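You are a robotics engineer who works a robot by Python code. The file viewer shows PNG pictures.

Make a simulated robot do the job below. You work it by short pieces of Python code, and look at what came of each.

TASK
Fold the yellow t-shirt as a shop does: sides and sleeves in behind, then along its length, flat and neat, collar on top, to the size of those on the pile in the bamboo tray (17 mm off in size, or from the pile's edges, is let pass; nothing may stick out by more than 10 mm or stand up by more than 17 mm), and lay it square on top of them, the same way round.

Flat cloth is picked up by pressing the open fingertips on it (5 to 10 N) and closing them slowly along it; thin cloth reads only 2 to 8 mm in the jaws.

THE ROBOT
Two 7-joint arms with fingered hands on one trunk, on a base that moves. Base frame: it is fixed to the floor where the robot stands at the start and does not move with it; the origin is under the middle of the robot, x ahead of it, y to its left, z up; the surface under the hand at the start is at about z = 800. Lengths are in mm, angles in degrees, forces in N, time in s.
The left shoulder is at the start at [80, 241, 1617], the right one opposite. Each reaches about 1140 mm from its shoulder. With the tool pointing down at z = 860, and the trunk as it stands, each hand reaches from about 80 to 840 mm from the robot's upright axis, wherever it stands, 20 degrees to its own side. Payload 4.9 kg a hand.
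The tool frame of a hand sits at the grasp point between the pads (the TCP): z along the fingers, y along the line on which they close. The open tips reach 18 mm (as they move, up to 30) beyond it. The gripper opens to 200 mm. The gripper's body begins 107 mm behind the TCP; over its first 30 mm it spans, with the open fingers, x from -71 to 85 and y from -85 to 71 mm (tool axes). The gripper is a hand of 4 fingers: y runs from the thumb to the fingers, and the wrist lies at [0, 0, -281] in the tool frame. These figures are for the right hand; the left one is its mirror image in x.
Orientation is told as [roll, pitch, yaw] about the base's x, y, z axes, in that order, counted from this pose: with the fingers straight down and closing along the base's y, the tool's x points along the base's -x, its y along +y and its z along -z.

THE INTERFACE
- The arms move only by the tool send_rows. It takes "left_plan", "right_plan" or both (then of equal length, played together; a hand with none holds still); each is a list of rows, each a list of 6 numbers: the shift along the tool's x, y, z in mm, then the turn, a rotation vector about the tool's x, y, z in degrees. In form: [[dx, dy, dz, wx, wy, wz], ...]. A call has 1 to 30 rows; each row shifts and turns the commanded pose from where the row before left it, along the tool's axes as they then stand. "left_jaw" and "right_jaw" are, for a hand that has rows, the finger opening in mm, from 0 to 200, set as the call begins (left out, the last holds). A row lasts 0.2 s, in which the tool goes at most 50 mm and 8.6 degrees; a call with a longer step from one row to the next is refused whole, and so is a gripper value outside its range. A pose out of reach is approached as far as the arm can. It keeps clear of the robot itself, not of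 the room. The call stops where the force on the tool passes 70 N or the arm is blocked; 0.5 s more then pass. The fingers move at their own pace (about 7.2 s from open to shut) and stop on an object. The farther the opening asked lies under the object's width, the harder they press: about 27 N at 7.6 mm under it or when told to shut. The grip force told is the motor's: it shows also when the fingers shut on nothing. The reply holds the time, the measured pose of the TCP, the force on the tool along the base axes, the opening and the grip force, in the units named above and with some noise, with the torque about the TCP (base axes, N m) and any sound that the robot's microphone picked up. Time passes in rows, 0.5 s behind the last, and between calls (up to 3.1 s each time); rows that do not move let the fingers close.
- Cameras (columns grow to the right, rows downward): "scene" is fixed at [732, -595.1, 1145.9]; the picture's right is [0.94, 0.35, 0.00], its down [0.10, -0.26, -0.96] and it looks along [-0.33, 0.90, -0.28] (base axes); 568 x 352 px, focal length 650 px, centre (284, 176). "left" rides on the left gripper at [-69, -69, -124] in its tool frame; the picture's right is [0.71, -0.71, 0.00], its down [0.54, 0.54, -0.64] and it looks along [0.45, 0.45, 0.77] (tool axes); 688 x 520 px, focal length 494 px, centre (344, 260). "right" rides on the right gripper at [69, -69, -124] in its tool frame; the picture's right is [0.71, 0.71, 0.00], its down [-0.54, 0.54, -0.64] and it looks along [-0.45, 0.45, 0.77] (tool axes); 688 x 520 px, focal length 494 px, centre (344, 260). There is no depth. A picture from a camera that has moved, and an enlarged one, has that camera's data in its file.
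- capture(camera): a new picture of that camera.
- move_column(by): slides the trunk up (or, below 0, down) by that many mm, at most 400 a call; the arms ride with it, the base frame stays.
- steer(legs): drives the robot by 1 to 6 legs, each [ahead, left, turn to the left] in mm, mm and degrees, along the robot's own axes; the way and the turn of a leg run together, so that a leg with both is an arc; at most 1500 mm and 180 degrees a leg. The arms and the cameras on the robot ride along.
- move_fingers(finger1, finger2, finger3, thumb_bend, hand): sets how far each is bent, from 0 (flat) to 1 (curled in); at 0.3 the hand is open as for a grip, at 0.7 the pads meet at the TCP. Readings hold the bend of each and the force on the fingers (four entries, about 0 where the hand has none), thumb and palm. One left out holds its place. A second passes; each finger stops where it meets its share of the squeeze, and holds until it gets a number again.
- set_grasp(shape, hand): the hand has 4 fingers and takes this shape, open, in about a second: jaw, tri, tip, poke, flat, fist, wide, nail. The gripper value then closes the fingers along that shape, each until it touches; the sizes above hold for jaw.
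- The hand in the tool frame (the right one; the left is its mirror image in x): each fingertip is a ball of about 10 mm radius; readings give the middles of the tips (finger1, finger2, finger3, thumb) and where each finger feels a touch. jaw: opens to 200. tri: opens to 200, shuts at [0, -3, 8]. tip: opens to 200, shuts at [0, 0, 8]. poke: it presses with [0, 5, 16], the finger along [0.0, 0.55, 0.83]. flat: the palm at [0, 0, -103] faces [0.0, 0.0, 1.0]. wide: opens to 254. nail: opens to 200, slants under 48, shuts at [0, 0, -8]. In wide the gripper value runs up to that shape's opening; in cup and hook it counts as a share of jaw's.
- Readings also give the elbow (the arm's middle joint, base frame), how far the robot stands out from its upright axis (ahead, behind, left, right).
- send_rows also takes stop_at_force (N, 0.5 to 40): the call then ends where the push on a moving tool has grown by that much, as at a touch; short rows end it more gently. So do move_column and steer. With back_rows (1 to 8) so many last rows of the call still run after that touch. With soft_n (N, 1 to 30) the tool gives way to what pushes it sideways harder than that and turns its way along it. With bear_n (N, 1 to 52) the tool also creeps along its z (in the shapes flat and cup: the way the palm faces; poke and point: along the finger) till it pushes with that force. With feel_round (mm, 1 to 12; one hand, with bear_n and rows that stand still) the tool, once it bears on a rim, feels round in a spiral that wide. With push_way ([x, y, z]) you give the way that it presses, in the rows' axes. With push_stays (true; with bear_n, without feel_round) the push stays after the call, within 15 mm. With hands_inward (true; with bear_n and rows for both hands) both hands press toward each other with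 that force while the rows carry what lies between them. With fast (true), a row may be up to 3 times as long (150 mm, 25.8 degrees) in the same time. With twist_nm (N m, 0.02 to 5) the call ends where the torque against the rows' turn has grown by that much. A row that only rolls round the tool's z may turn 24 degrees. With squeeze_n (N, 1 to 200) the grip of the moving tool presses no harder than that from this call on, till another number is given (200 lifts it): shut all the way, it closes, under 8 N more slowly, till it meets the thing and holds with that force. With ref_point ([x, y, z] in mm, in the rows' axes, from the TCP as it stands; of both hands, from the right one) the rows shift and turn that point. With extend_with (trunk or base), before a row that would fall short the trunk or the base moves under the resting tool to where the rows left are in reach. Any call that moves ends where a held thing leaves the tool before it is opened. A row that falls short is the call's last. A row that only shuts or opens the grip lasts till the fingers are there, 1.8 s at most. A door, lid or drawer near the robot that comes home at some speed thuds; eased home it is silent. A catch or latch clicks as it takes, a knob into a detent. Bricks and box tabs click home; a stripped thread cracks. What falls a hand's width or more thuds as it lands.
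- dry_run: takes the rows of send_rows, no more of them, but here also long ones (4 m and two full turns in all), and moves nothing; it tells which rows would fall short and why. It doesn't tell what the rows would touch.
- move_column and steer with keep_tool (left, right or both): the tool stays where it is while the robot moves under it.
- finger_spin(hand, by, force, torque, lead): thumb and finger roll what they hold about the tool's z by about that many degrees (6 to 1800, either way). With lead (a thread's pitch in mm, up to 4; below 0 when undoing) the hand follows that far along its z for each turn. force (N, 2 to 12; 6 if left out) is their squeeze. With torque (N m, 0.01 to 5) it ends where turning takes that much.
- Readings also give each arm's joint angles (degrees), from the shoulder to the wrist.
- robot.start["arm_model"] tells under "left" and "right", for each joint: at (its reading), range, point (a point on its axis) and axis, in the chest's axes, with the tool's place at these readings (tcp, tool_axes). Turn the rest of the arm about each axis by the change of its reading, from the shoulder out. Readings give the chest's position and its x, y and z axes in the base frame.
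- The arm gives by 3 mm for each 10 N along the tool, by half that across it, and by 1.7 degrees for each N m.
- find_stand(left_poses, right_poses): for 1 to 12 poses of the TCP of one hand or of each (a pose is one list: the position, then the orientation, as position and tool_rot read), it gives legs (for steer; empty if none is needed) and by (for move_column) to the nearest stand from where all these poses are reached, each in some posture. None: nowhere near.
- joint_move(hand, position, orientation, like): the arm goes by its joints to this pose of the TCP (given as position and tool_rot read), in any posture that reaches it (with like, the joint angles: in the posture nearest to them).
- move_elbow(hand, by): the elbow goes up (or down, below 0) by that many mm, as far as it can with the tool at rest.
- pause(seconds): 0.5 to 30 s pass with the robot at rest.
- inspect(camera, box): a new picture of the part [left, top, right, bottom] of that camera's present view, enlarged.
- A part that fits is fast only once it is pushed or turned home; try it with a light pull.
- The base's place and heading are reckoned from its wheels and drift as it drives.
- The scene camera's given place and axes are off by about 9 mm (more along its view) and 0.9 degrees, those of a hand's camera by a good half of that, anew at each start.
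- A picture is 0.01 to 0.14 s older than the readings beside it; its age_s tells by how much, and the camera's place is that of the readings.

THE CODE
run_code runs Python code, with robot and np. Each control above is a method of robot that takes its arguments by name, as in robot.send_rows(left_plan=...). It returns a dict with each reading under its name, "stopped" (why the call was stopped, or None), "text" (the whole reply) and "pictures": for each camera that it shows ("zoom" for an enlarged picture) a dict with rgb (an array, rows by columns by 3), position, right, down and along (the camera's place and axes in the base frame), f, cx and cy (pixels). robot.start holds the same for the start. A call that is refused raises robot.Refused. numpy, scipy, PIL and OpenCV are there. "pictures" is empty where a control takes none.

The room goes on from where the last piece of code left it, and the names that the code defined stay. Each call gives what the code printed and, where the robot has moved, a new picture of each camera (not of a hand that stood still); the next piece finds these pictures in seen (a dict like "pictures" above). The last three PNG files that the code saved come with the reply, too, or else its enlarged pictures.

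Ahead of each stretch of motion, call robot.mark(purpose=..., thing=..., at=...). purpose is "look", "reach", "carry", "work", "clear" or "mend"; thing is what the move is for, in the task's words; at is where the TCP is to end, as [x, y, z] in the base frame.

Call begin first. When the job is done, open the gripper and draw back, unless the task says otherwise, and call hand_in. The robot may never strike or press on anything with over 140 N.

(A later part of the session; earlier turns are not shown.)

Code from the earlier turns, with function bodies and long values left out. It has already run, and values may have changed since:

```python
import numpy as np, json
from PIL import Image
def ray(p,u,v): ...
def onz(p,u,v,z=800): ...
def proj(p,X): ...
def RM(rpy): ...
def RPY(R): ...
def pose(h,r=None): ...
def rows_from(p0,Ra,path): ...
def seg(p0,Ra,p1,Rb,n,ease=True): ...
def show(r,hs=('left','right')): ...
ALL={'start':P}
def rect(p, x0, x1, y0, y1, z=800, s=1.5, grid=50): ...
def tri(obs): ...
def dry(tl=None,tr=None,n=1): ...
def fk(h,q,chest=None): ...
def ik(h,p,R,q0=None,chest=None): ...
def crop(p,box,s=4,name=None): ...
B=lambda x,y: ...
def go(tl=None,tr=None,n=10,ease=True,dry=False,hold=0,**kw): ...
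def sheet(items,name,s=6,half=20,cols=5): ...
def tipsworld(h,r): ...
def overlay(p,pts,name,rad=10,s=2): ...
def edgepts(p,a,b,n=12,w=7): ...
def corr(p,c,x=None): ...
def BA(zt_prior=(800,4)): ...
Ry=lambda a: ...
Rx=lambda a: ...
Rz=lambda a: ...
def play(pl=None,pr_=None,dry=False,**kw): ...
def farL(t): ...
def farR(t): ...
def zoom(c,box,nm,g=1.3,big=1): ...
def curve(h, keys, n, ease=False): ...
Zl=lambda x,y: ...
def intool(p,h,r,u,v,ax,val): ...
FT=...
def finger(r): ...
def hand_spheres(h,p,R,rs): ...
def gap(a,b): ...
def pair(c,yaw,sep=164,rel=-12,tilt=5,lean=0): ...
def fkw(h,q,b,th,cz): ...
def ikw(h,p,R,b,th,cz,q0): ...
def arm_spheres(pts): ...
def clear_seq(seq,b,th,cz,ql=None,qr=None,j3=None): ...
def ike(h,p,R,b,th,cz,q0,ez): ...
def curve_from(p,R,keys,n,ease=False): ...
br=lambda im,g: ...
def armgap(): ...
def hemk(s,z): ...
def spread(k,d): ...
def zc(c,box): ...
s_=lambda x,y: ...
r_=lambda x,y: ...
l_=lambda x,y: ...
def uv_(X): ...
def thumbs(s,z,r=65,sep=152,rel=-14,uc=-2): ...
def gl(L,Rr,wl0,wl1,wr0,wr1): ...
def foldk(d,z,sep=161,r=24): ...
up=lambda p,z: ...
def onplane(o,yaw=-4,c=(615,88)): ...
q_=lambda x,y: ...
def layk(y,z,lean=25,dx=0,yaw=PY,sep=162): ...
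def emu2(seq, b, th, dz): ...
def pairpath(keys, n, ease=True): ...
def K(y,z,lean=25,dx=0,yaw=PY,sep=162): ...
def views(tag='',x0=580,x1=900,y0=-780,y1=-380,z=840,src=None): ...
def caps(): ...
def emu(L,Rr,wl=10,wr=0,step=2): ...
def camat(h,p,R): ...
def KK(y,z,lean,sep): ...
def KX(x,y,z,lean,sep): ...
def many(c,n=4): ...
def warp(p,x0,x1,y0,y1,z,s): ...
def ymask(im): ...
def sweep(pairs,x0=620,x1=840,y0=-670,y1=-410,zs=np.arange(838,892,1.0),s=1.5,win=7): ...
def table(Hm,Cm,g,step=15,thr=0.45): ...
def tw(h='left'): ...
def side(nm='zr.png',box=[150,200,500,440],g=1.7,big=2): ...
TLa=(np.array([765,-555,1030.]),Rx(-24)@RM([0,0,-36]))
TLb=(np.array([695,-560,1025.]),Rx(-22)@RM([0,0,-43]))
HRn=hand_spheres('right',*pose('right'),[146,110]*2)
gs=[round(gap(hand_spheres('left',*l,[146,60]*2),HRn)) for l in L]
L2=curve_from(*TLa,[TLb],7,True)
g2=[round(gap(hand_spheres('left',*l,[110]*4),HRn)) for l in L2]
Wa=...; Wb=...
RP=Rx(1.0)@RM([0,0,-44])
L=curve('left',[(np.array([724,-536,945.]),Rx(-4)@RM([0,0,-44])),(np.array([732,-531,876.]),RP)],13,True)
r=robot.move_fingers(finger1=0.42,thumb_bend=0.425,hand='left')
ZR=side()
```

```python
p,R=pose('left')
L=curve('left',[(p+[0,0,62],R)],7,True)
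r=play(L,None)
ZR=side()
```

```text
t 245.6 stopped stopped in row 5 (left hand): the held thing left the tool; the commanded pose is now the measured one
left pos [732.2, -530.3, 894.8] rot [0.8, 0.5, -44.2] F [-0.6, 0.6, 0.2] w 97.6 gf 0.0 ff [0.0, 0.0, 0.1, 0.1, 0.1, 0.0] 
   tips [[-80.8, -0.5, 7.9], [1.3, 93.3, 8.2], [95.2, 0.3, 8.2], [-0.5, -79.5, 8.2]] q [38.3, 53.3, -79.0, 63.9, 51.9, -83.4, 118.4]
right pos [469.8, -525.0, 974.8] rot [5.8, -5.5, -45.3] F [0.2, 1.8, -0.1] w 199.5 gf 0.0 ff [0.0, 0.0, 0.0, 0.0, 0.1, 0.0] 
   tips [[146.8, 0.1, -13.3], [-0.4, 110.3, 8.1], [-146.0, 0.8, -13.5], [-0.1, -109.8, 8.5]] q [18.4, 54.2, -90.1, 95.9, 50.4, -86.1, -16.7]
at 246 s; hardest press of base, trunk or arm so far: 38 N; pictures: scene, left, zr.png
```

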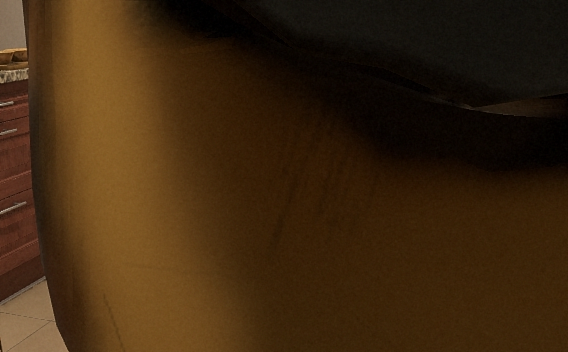

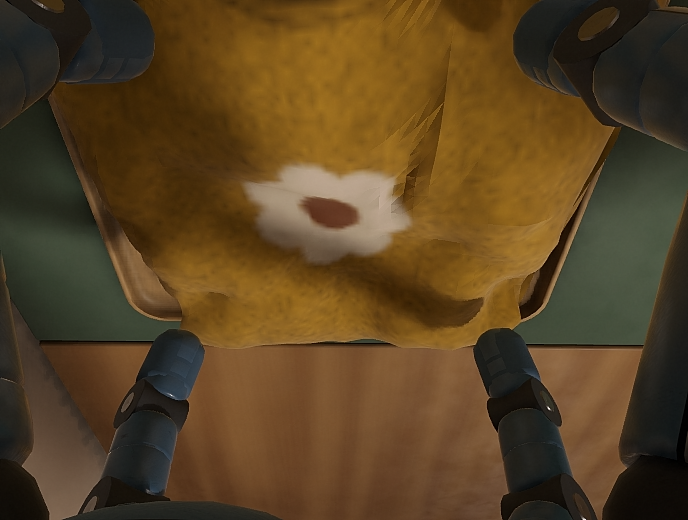

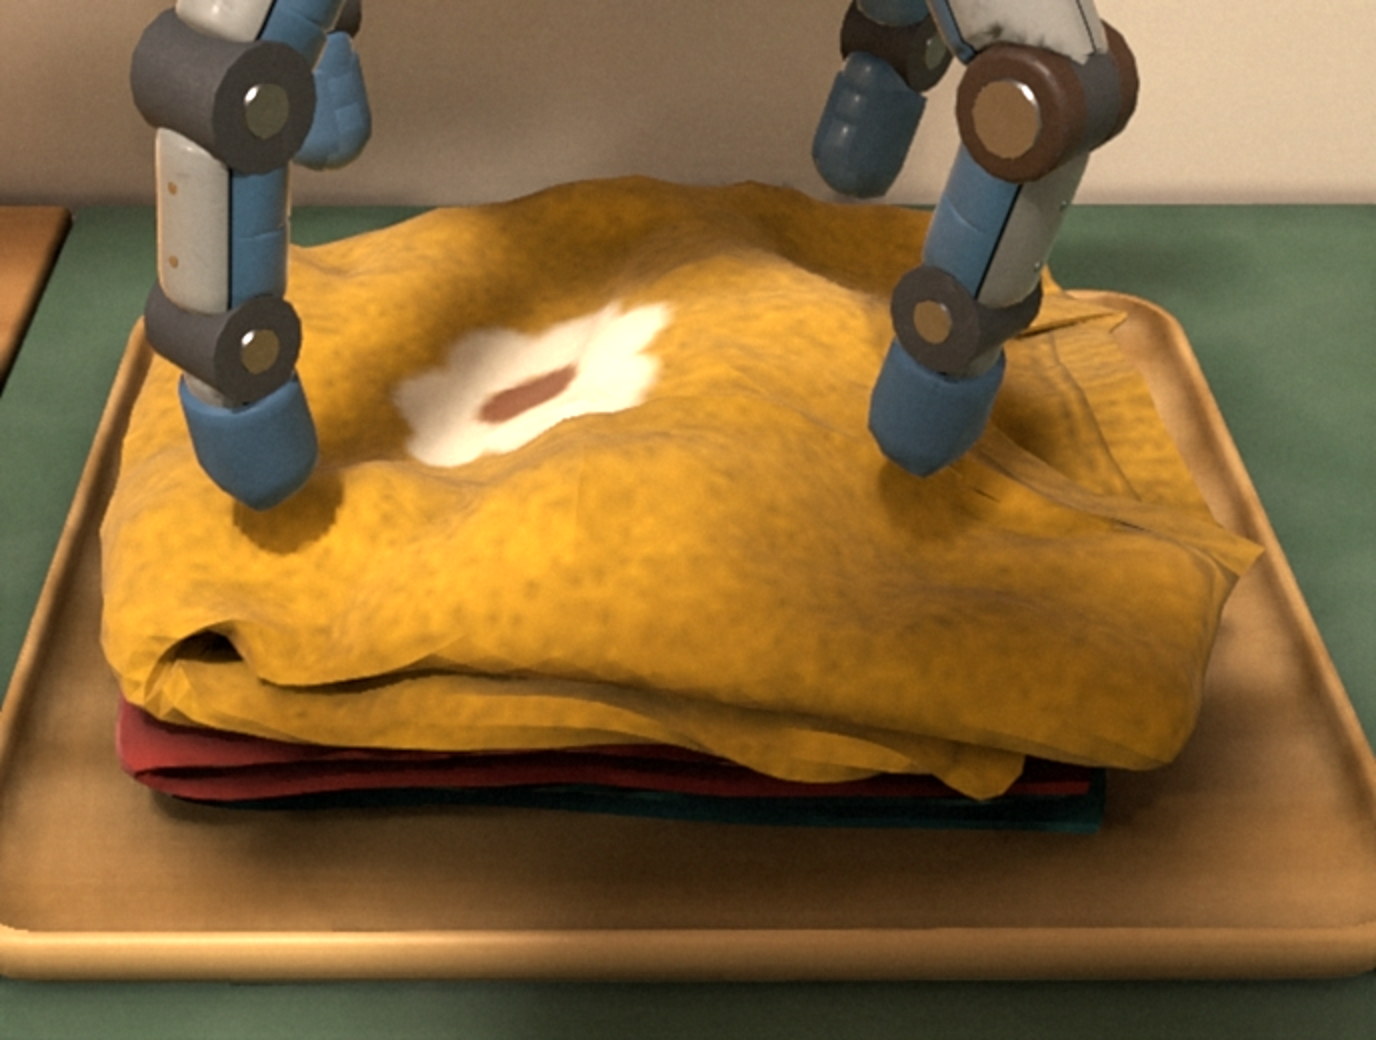

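```python
ZR5=ZR
robot.mark(purpose='look',thing='folded yellow t-shirt on the pile',at=[690,-590,1035])
TLa=(np.array([770,-585,1030.]),Rx(-24)@RM([0,0,-41]))
TLb=(np.array([690,-590,1035.]),Rx(-24)@RM([0,0,-44]))
L=curve('left',[(np.array([745,-548,975.]),Rx(-10)@RM([0,0,-43])),TLa],11,True)
r=play(L,None,left_jaw=200)
Wa=many('left')
r=play(curve('left',[TLb],7,True),None)
Wb=many('left')
def top2(Wa,Wb,z=855,nm='top.png'):
    a=rect(dict(Wa,rgb=Wa['rgb'].astype('u1')),600,870,-700,-390,z=z,s=2.4,grid=25);b=rect(dict(Wb,rgb=Wb['rgb'].astype('u1')),600,870,-700,-390,z=z,s=2.4,grid=25)
    im=Image.new('RGB',(a.width*2,a.height));im.paste(br(a,1.5),(0,0));im.paste(br(b,1.5),(a.width,0));im.save(nm)
Hm,Cm,g=sweep([(Wa,Wb)],win=5,zs=np.arange(826,886,1.0),y0=-685);table(Hm,Cm,g,thr=0.45)
print(np.round(Wa['position']),np.round(Wb['position']),'median',np.median(Hm[Cm>0.6]),'p99',np.percentile(Hm[Cm>0.6],99))
top2(Wa,Wb,850)
ZR=side()
```

```text
t 248.8 stopped None
left pos [768.8, -585.0, 1029.9] rot [-18.5, -15.3, -38.6] F [0.2, -2.2, 0.5] w 199.9 gf 0.0 ff [0.0, 0.1, 0.0, 0.1, 0.1, 0.0] 
   tips [[-110.0, 0.3, 9.3], [-0.2, 110.0, 7.6], [110.3, 0.6, 8.0], [-0.2, -110.4, 8.3]] q [47.3, 52.4, -69.2, 78.2, 57.2, -76.2, 117.0]
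right pos [469.8, -525.1, 974.6] rot [5.8, -5.5, -45.3] F [-0.7, 1.7, 0.6] w 199.5 gf 0.1 ff [0.0, 0.0, 0.0, 0.1, 0.0, 0.1] 
   tips [[146.8, 0.1, -13.3], [-0.4, 110.3, 8.1], [-146.0, 0.8, -13.5], [-0.1, -109.8, 8.5]] q [18.4, 54.1, -90.1, 95.9, 50.4, -86.1, -16.7]
t 250.6 stopped None
left pos [690.1, -590.0, 1034.1] rot [-17.6, -16.5, -41.3] F [0.8, -1.4, -0.2] w 199.9 gf 0.0 ff [0.0, 0.0, 0.0, 0.1, 0.0, 0.0] 
   tips [[-110.0, 0.3, 9.3], [-0.2, 110.0, 7.6], [110.3, 0.6, 8.0], [-0.2, -110.4, 8.3]] q [49.9, 48.4, -73.1, 90.8, 52.0, -79.4, 123.6]
right pos [469.8, -525.1, 974.7] rot [5.8, -5.5, -45.3] F [-0.7, 1.6, 0.6] w 199.5 gf 0.2 ff [0.0, 0.0, 0.1, 0.0, 0.0, 0.1] 
   tips [[146.8, 0.1, -13.3], [-0.4, 110.3, 8.1], [-146.0, 0.8, -13.5], [-0.1, -109.8, 8.5]] q [18.3, 54.2, -90.0, 95.9, 50.5, -86.2, -16.7]
     -425 -440 -455 -470 -485 -500 -515 -530 -545 -560 -575 -590 -605 -620 -635 -650 -665 -680
 830    .    .    .    .    .    .  836  835  839  842    .  843  847    .  848    .    .    .
 815    .    .    .  847  855  861  864  867  867  863  860  856  852  850  843    .    .    .
 800    .  859  857  856  861  862  860  861  864  863  855  850  849  845  842  840    .    .
 785    .  861  860  858  861  859  855  858  866  866  860  853  850  846  844  841    .    .
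 770    .  858  860  860  860  856  854  854  868  871  866  860  856  848  845    .    .    .
 755    .  858  860  859  855  852  851  871  869  871  870  867  863  848  847  826    .    .
 740    .  854  854  853  851  850    .    .    .  872  872  868  864  848  848  850    .    .
 725  844  852  849  848  853  852    .    .  872  872  869  863  858  847  846  848    .    .
 710    .  856  856  853  853    .  860  866  870  872  868  864  858  853  846  845    .    .
 695    .  862  863  862  862  859  867  872  874  874  868  859  854  853  850  848  842    .
 680    .  864  865  869  871  866  872  876  873  872  862  852  851  851  852  848    .    .
 665  835  861  860  863  862  868  873  874  872  867  859  855  852  852  851  827    .    .
 650    .    .  860  853    .  864  866  866  867  864  859  858  858  854  850    .    .    .
 635    .    .    .    .    .  826    .    .    .    .    .    .    .  850  849    .    .    .
[ 775. -624. 1183.] [ 690. -628. 1187.] median 858.0 p99 875.0
at 251 s; hardest press of base, trunk or arm so far: 38 N; pictures: scene, left, top.png, zr.png
```

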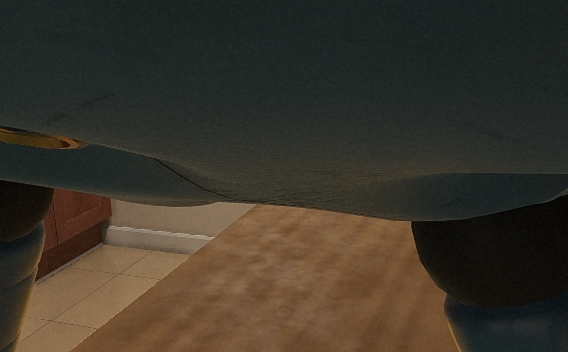

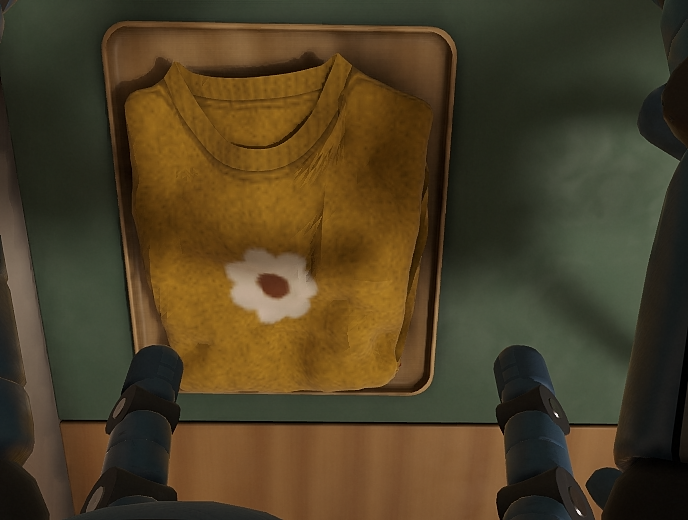

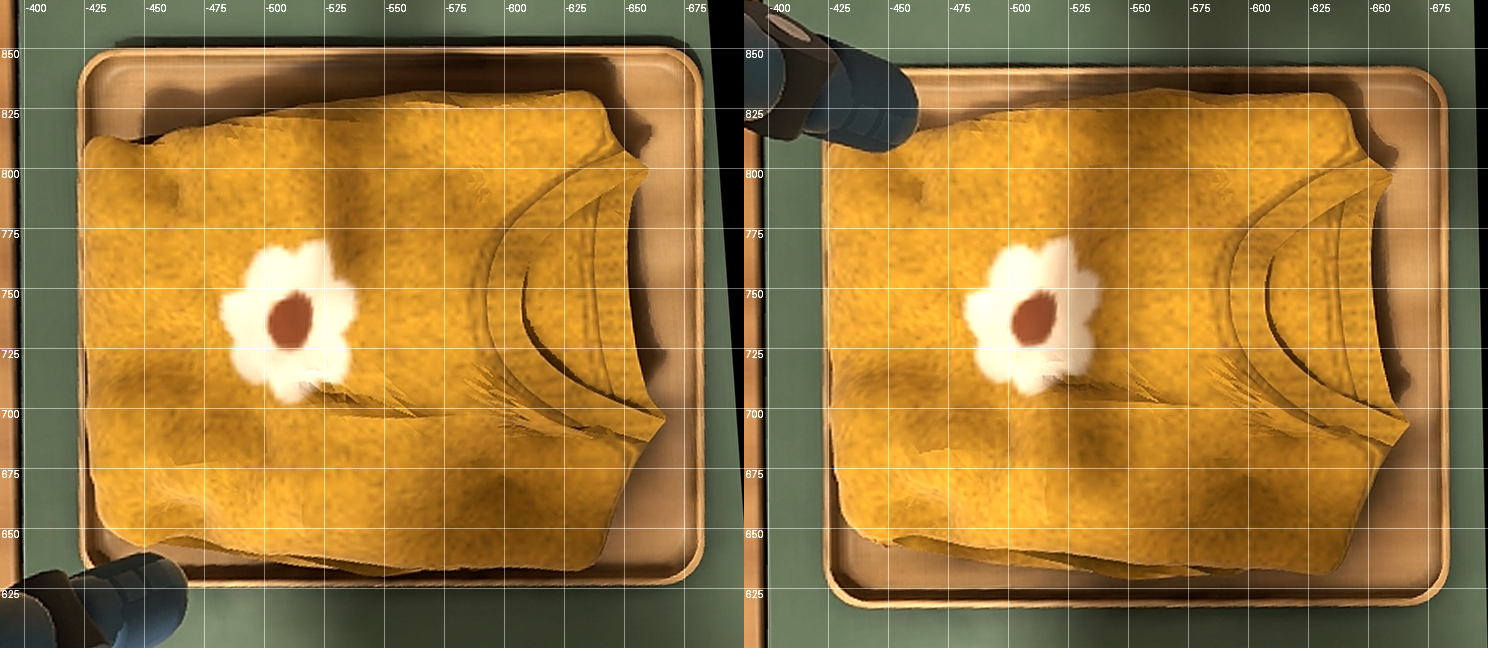

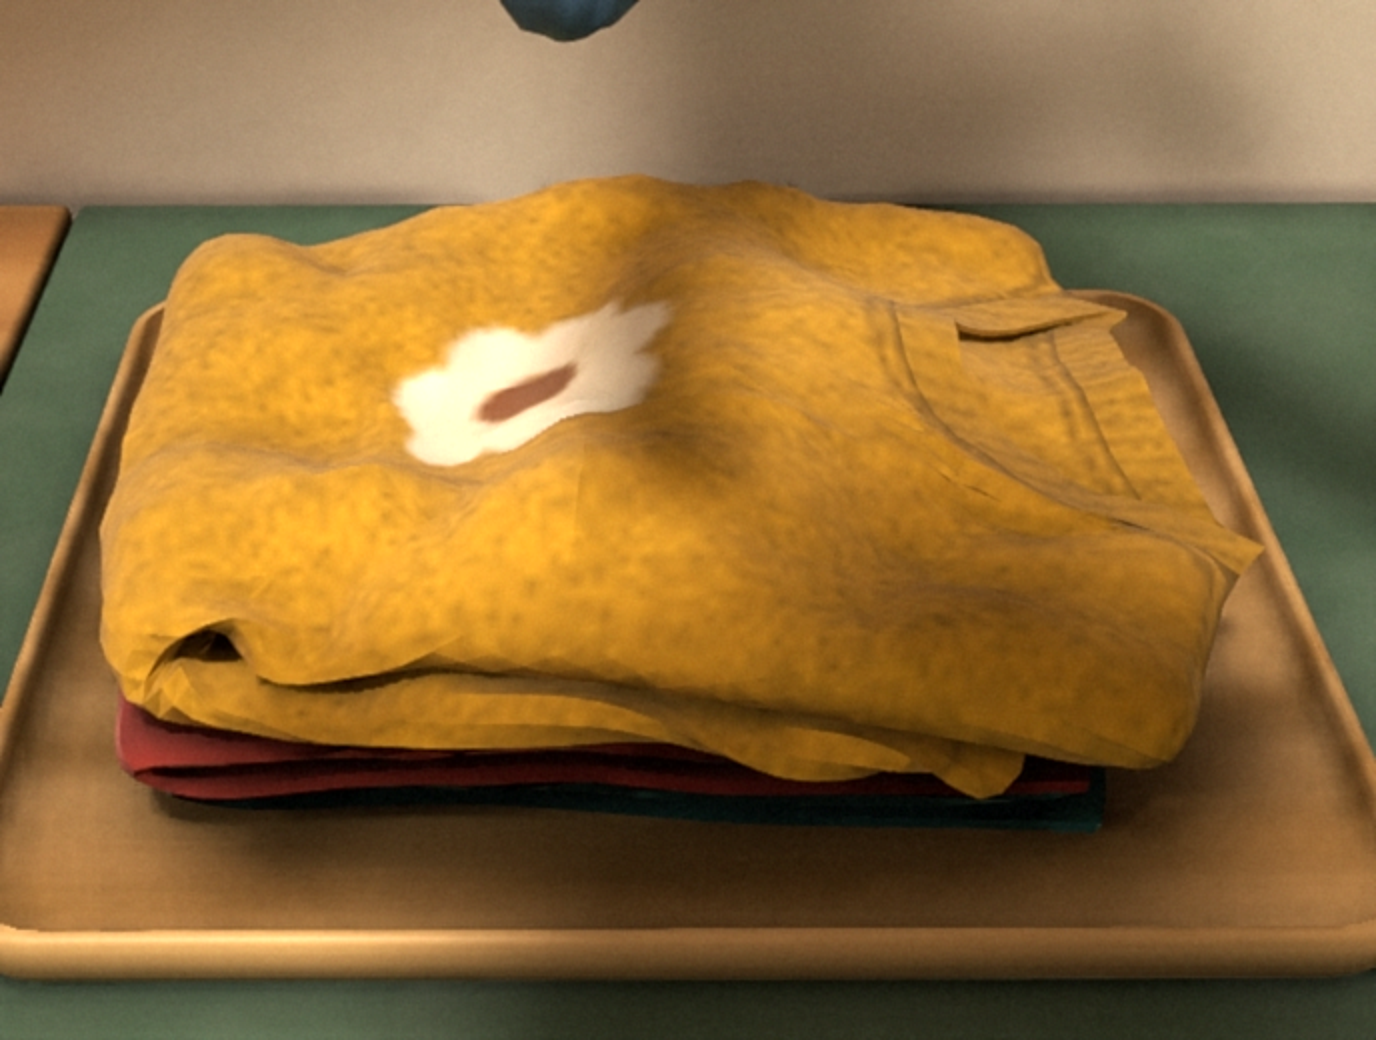

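```python
ALL['wa2']=Wa;ALL['wb2']=Wb;ZR6=ZR
print([ (k,np.round(v[-1]).tolist()) for k,v in sorted(FT.items())][:3],[ (k,np.round(v[-1]).tolist()) for k,v in sorted(FT.items())][-3:])
robot.mark(purpose='mend',thing='yellow t-shirt\'s collar: draw it in to the pile\'s edge',at=[745,-570,875])
RH=RM([0,0,1])
L=curve('left',[(np.array([728,-592,985.]),Rx(-10)@RM([0,0,-20])),(np.array([745,-594,915.]),RH)],13,True)
HRn=hand_spheres('right',*pose('right'),[146,110]*2)
gs=[round(gap(hand_spheres('left',*l,[110]*4),HRn)) for l in L];print(gs)
g3=[round(gap(hand_spheres('left',np.array([745,y,z]),RH,[146,146,146,30]),HRn)) for y,z in [(-594,915),(-594,867),(-560,880)]];print(g3)
if min(gs+g3)>12:
    r=play(L,None)
    if r:
        r=robot.move_fingers(finger1=0.13,finger2=0.13,finger3=0.13,thumb_bend=0.62,hand='left');show(r,('left',))
        print(tw(),r['left_bend'])
        ZR=side()
```

```text
[(10, [10, 8]), (28, [28, 8]), (60, [60, 8])] [(60, [60, 8]), (110, [110, 8]), (146, [146, -12])]
[62, 67, 74, 77, 74, 71, 67, 65, 65, 67, 67, 68, 70]
[53, 86, 93]
t 253.8 stopped None
left pos [745.6, -595.4, 915.2] rot [-0.3, 0.2, 0.8] F [-1.4, -1.2, 0.9] w 199.9 gf 0.0 ff [0.1, 0.0, 0.1, 0.0, 0.1, 0.0] 
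   tips [[-110.0, 0.3, 9.3], [-0.2, 110.0, 7.6], [110.3, 0.6, 8.0], [-0.2, -110.4, 8.3]] q [26.1, 54.4, -65.3, 50.8, 48.1, -83.6, 157.9]
right pos [469.8, -525.1, 974.7] rot [5.8, -5.5, -45.3] F [-0.5, 0.6, 1.0] w 199.5 gf 0.0 ff [0.1, 0.0, 0.0, 0.0, 0.0, 0.0] 
   tips [[146.8, 0.1, -13.3], [-0.4, 110.3, 8.1], [-146.0, 0.8, -13.5], [-0.1, -109.8, 8.5]] q [18.3, 54.1, -90.1, 95.9, 50.4, -86.2, -16.6]
t 255.1 stopped None
left pos [745.0, -595.3, 915.2] rot [-0.3, 0.2, 0.8] F [-1.2, -0.8, 0.2] w 130.8 gf 0.1 ff [0.1, 0.0, 0.0, 0.0, 0.0, 0.0] 
   tips [[-134.4, -0.6, -5.9], [-0.1, 135.7, -5.4], [134.9, 0.6, -5.8], [0.1, -52.6, 17.9]] q [26.2, 54.3, -65.3, 51.0, 48.0, -83.6, 158.0]
[[ 879.4 -594.   920.6]
 [ 743.2 -459.6  919.9]
 [ 610.1 -596.6  921.5]
 [ 745.6 -648.   897.6]] [0.14, 0.13, 0.13, 0.32]
at 255 s; hardest press of base, trunk or arm so far: 38 N; pictures: scene, left, zr.png
```

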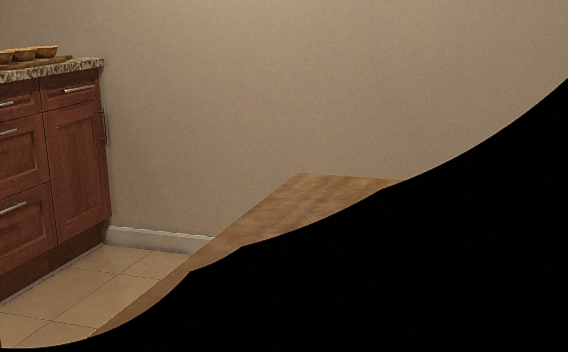

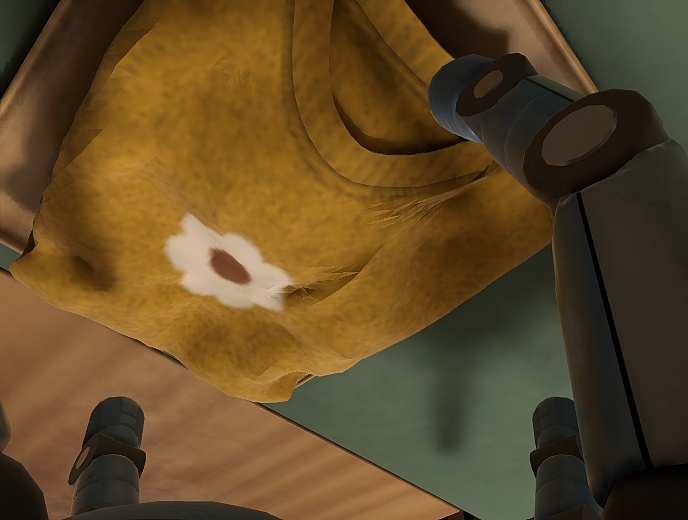

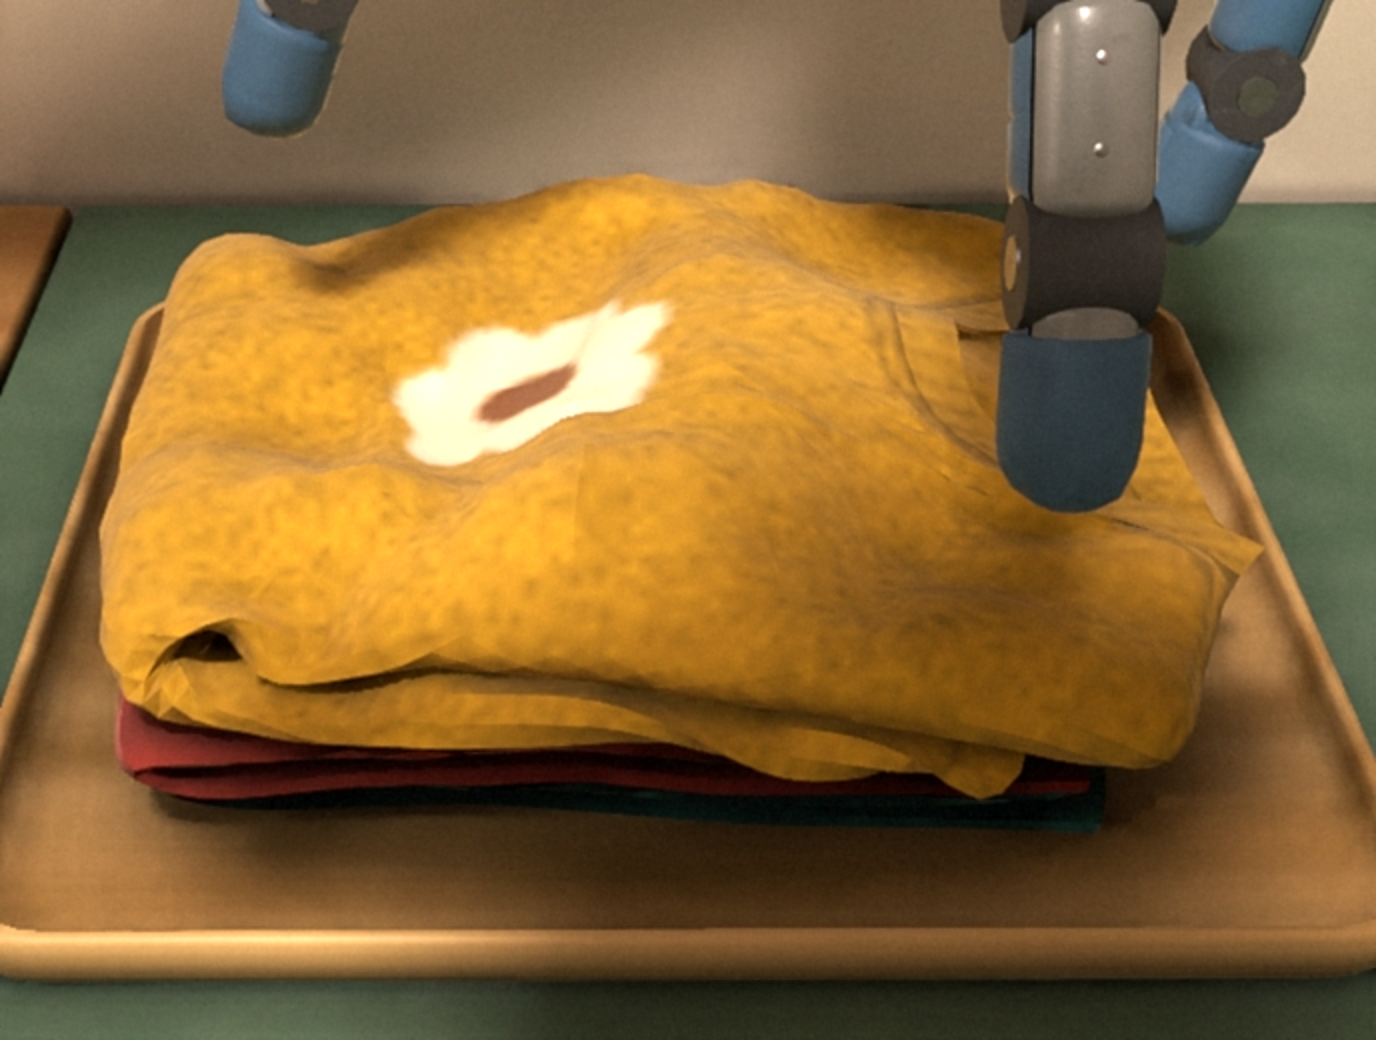

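```python
p,R=pose('left')
r=play(curve('left',[(p+[-3,0,-22],R)],4,False),None)
t=tw();print(t,r['left_bend'])
p,R=pose('left');off=t[3]-p
k1=np.array([742,-627,859.5])-off;k2=np.array([742,-606,858.5])-off
print(k1,k2)
L=curve('left',[(k1,R)],5,True)+curve_from(k1,R,[(k2,R)],6,False)
r=play(L,None);print(tw())
ZR=side()
```

```text
t 256.4 stopped None
left pos [743.1, -595.7, 893.7] rot [-0.3, 0.2, 0.8] F [-0.1, -0.7, -0.3] w 124.1 gf 0.0 ff [0.0, 0.0, 0.0, 0.0, 0.0, 0.1] 
   tips [[-135.3, -0.5, -6.3], [-0.1, 135.7, -5.4], [135.3, -0.3, -6.5], [0.2, -29.9, 9.4]] q [25.1, 54.2, -66.6, 47.8, 49.0, -80.7, 157.3]
right pos [469.8, -525.2, 974.6] rot [5.8, -5.5, -45.3] F [-0.8, 1.1, 1.0] w 199.5 gf 0.1 ff [0.0, 0.0, 0.0, 0.0, 0.0, 0.0] 
   tips [[146.8, 0.1, -13.3], [-0.4, 110.3, 8.1], [-146.0, 0.8, -13.5], [-0.1, -109.8, 8.5]] q [18.3, 54.1, -90.1, 95.9, 50.4, -86.1, -16.6]
[[ 878.4 -594.3  899.5]
 [ 741.3 -460.   898.4]
 [ 607.8 -597.9  900.7]
 [ 743.3 -625.6  884.5]] [0.13, 0.13, 0.13, 0.62]
[ 741.8 -597.1  868.7] [ 741.8 -576.1  867.7]
t 259.0 stopped None
left pos [741.5, -575.5, 867.4] rot [-0.3, 0.2, 0.8] F [-0.8, 0.2, 0.4] w 123.9 gf 0.1 ff [0.1, 0.1, 0.1, 0.1, 0.0, 0.0] 
   tips [[-135.3, -0.5, -6.3], [-0.1, 135.7, -5.4], [135.3, -0.3, -6.5], [-0.1, -29.7, 6.8]] q [27.0, 51.6, -66.7, 48.8, 47.1, -79.5, 156.5]
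right pos [469.8, -525.0, 974.6] rot [5.8, -5.5, -45.3] F [-0.7, 1.1, 1.0] w 199.5 gf 0.1 ff [0.0, 0.0, 0.0, 0.1, 0.0, 0.0] 
   tips [[146.8, 0.1, -13.3], [-0.4, 110.3, 8.1], [-146.0, 0.8, -13.5], [-0.1, -109.8, 8.5]] q [18.3, 54.1, -90.1, 95.9, 50.4, -86.1, -16.7]
[[ 876.8 -574.1  873.2]
 [ 739.7 -439.8  872.1]
 [ 606.2 -577.7  874.4]
 [ 742.  -605.2  860.8]]
at 259 s; hardest press of base, trunk or arm so far: 38 N; pictures: scene, left, zr.png
```

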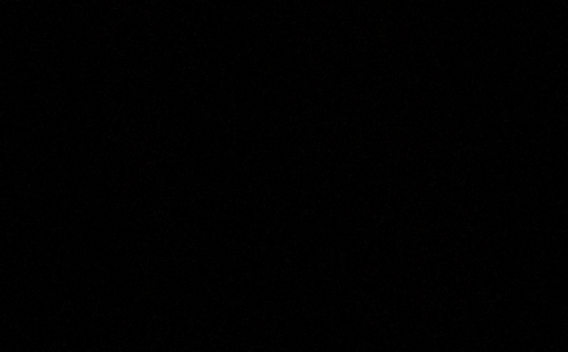

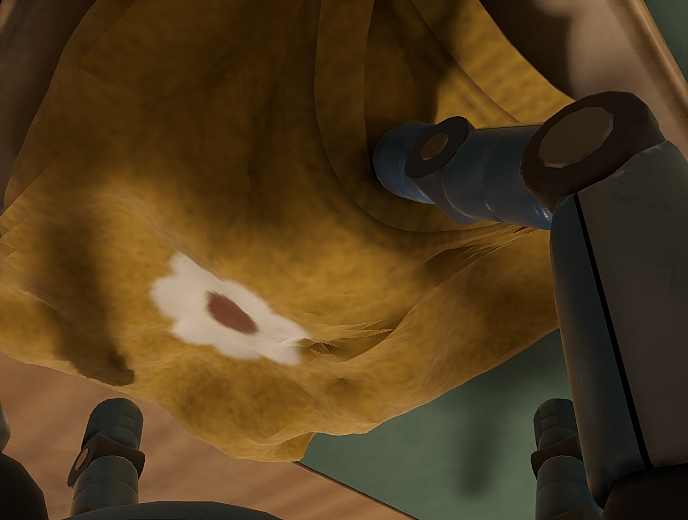

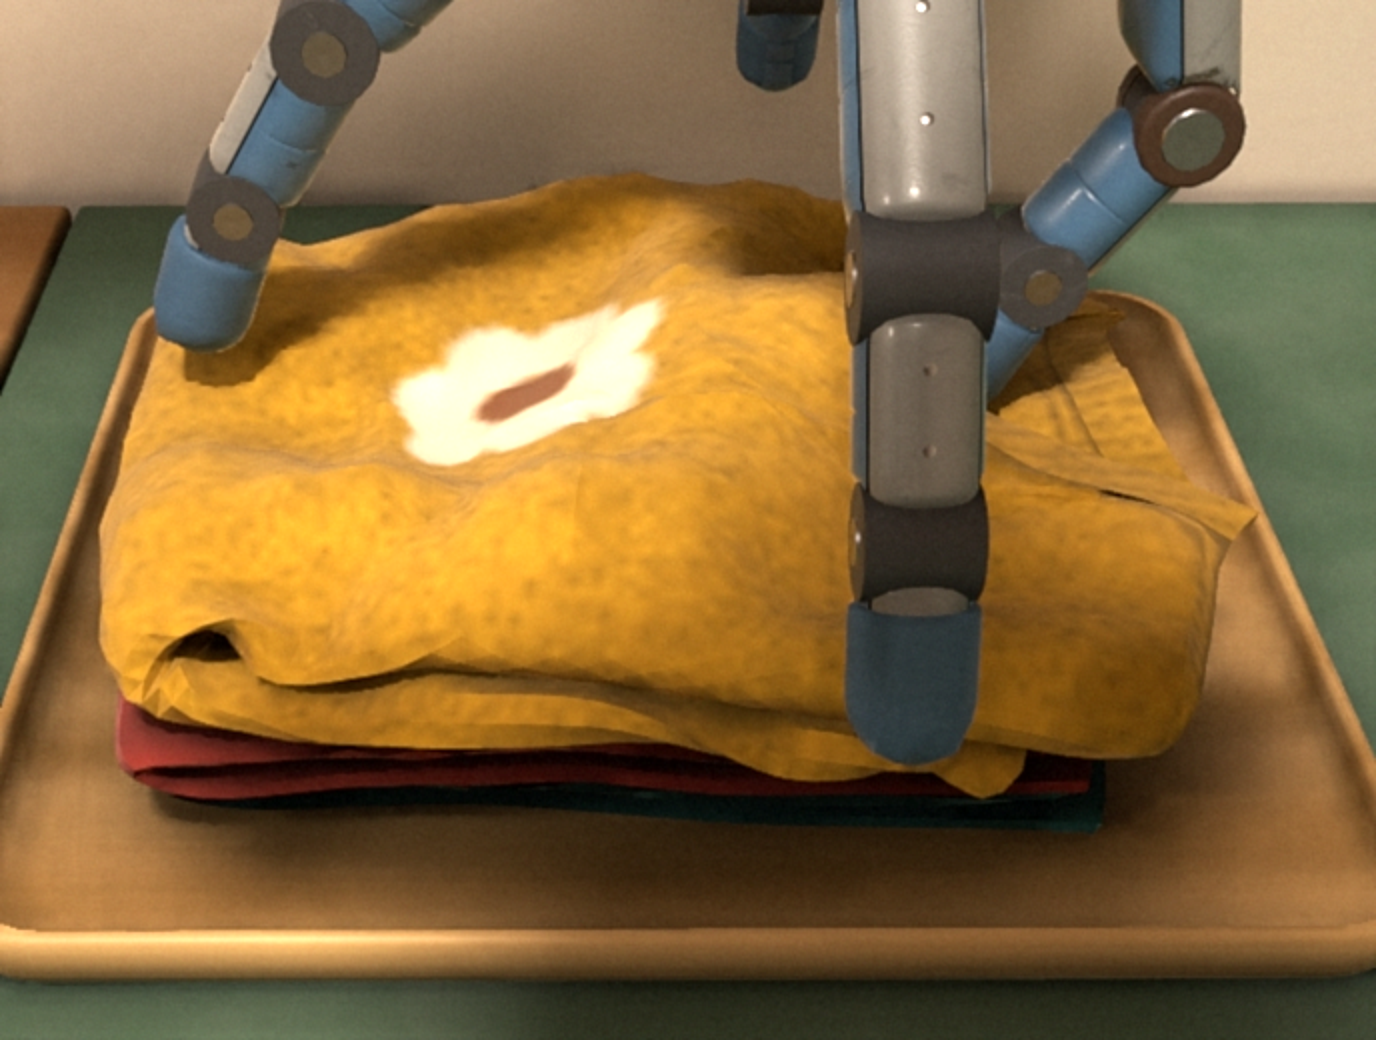

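```python
p,R=pose('left')
r=play(curve('left',[(p+[0,16,3],R)],6,False),None);print(tw())
ZR=side()
```

```text
t 260.7 stopped None
left pos [741.4, -559.9, 870.6] rot [-0.3, 0.0, 0.8] F [-0.6, -0.6, 1.2] w 123.9 gf 0.0 ff [0.1, 0.1, 0.0, 0.1, 0.1, 0.0] 
   tips [[-135.3, -0.5, -6.3], [-0.1, 135.7, -5.4], [135.3, -0.3, -6.5], [-0.1, -29.7, 6.8]] q [30.6, 50.8, -68.9, 53.3, 47.0, -80.7, 157.5]
right pos [469.9, -525.1, 974.7] rot [5.8, -5.5, -45.3] F [-0.8, 1.0, 0.9] w 199.5 gf 0.1 ff [0.0, 0.1, 0.0, 0.0, 0.0, 0.0] 
   tips [[146.8, 0.1, -13.3], [-0.4, 110.3, 8.1], [-146.0, 0.8, -13.5], [-0.1, -109.8, 8.5]] q [18.3, 54.1, -90.1, 95.9, 50.4, -86.1, -16.7]
[[ 876.7 -558.5  876.9]
 [ 739.6 -424.2  875.3]
 [ 606.1 -562.1  877.1]
 [ 741.9 -589.6  864. ]]
at 261 s; hardest press of base, trunk or arm so far: 38 N; pictures: scene, left, zr.png
```

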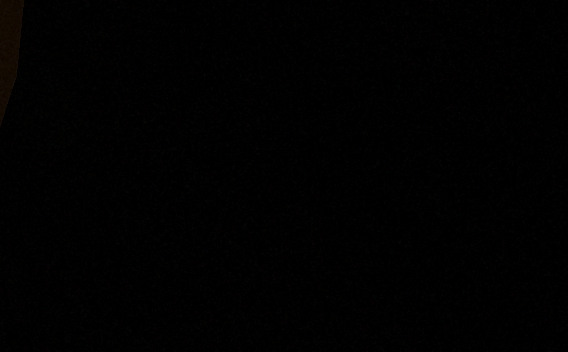

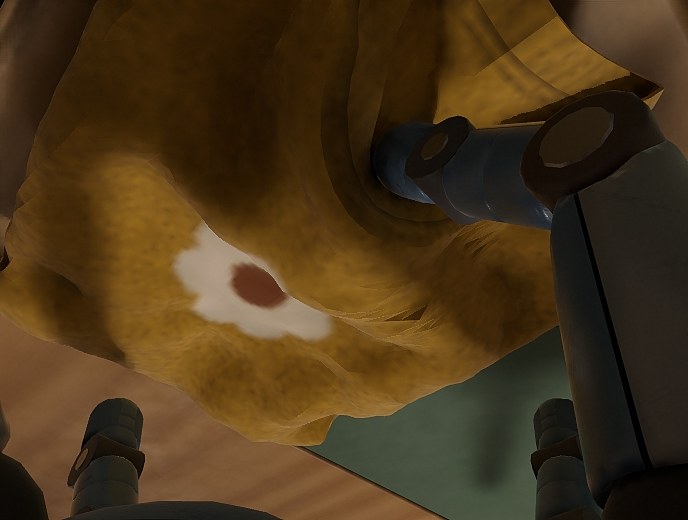

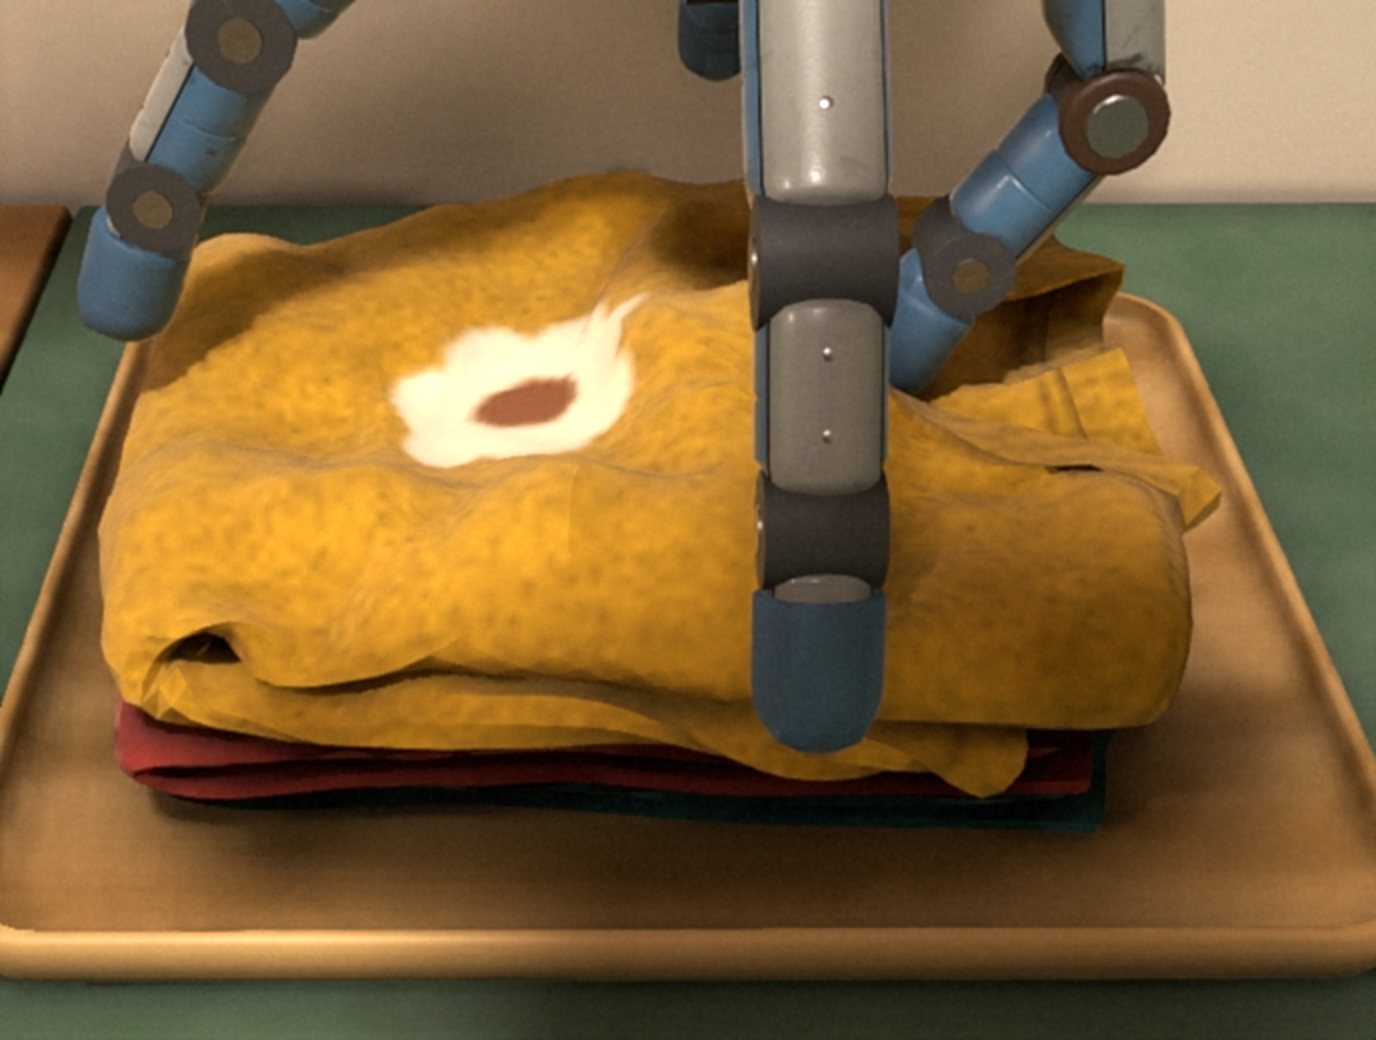

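```python
p,R=pose('left')
r=play(curve('left',[(p+[0,13,11],R)],6,False),None);print(tw())
ZR=side()
```

```text
t 262.5 stopped None
left pos [740.5, -546.4, 881.1] rot [-0.3, 0.2, 0.8] F [-1.5, -1.1, -0.3] w 123.9 gf 0.0 ff [0.1, 0.0, 0.0, 0.0, 0.0, 0.0] 
   tips [[-135.3, -0.5, -6.3], [-0.1, 135.7, -5.4], [135.3, -0.3, -6.5], [-0.1, -29.7, 6.8]] q [33.6, 49.9, -69.3, 58.0, 46.1, -83.1, 158.2]
right pos [469.8, -525.0, 974.6] rot [5.8, -5.5, -45.3] F [-0.7, 1.0, 1.0] w 199.5 gf 0.0 ff [0.1, 0.0, 0.0, 0.0, 0.0, 0.0] 
   tips [[146.8, 0.1, -13.3], [-0.4, 110.3, 8.1], [-146.0, 0.8, -13.5], [-0.1, -109.8, 8.5]] q [18.3, 54.1, -90.1, 95.9, 50.4, -86.1, -16.7]
[[ 875.8 -545.   886.9]
 [ 738.7 -410.7  885.8]
 [ 605.2 -548.6  888.1]
 [ 741.  -576.1  874.5]]
at 263 s; hardest press of base, trunk or arm so far: 38 N; pictures: scene, left, zr.png
```

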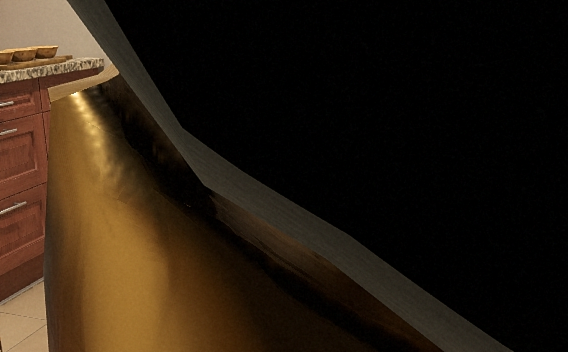

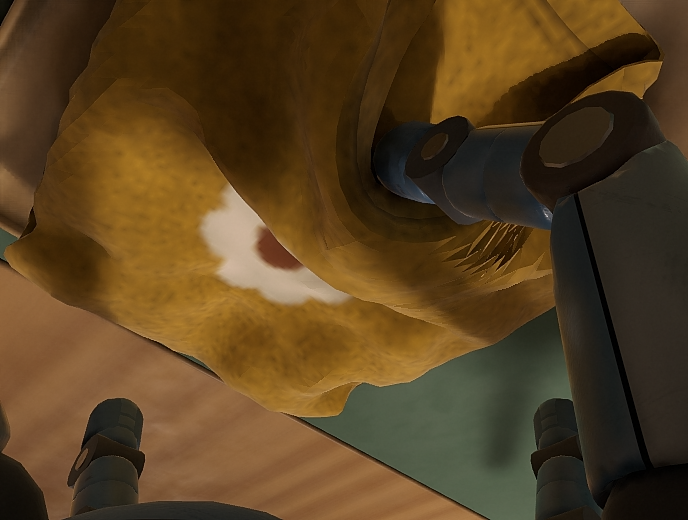

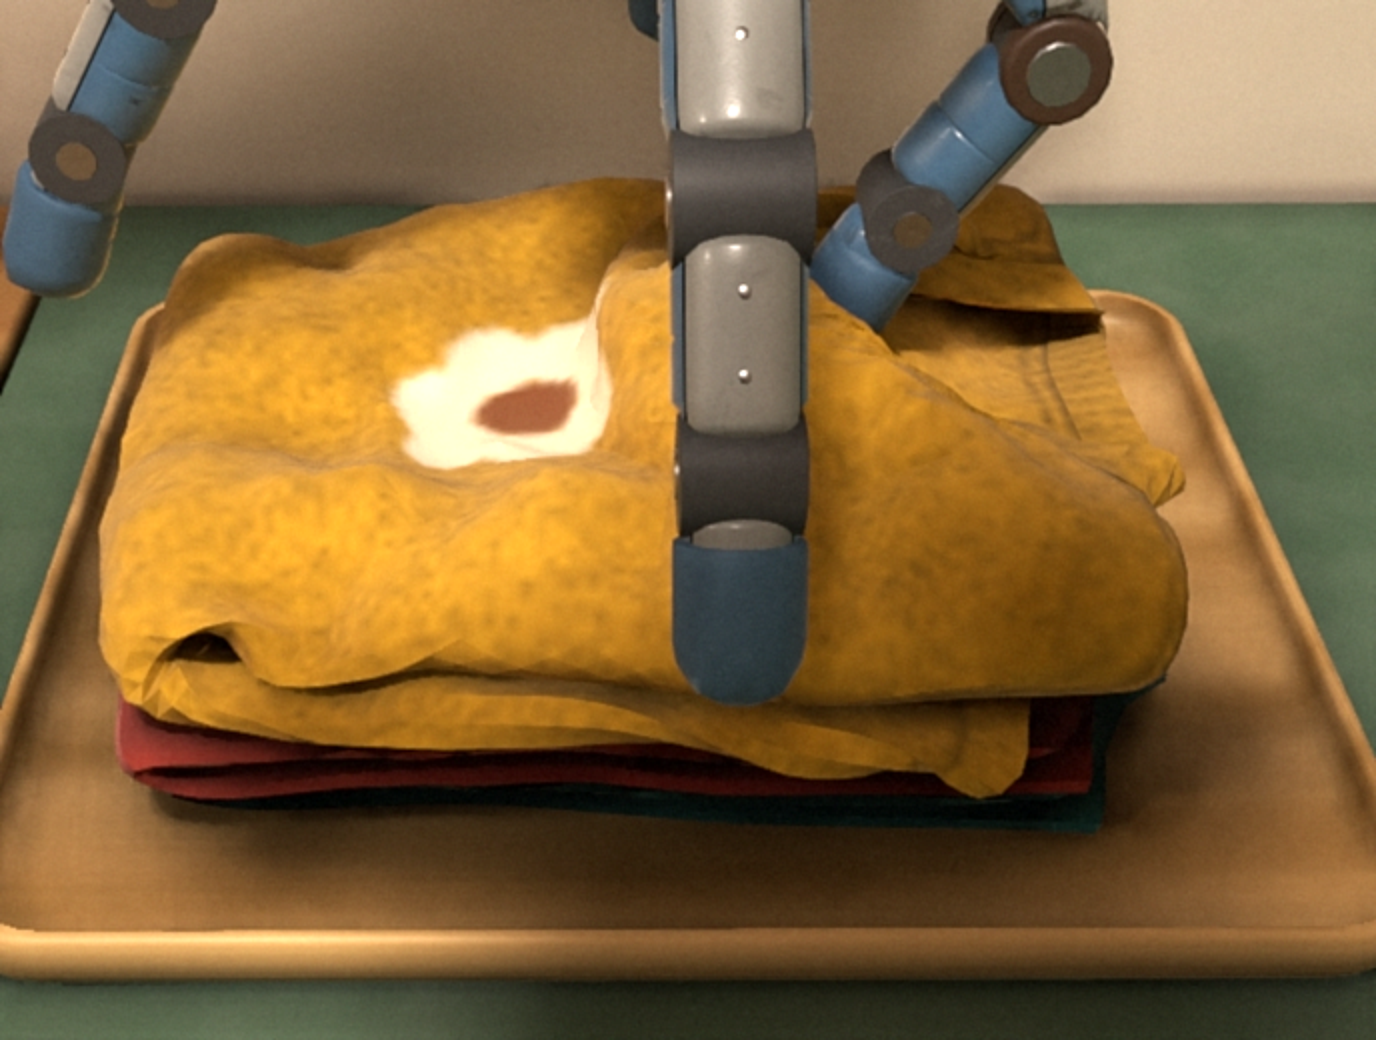

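```python
p,R=pose('left')
r=play(curve('left',[(p+[0,-26,-9],R)],8,False),None);print(tw())
ZR=side()
```

```text
t 264.6 stopped None
left pos [740.7, -572.2, 872.4] rot [-0.3, 0.2, 0.8] F [0.6, 0.1, 1.1] w 123.9 gf 0.1 ff [0.0, 0.1, 0.0, 0.0, 0.0, 0.0] 
   tips [[-135.3, -0.5, -6.3], [-0.1, 135.7, -5.4], [135.3, -0.3, -6.5], [-0.1, -29.7, 6.8]] q [28.2, 51.5, -67.3, 50.8, 47.1, -80.3, 157.1]
right pos [469.8, -525.1, 974.6] rot [5.8, -5.5, -45.3] F [-0.8, 1.0, 0.9] w 199.5 gf 0.0 ff [0.0, 0.0, 0.0, 0.0, 0.0, 0.0] 
   tips [[146.8, 0.1, -13.3], [-0.4, 110.3, 8.1], [-146.0, 0.8, -13.5], [-0.1, -109.8, 8.5]] q [18.3, 54.1, -90.1, 95.9, 50.4, -86.1, -16.7]
[[ 876.  -570.8  878.2]
 [ 738.9 -436.5  877.1]
 [ 605.4 -574.4  879.4]
 [ 741.2 -601.9  865.8]]
at 265 s; hardest press of base, trunk or arm so far: 38 N; pictures: scene, left, zr.png
```

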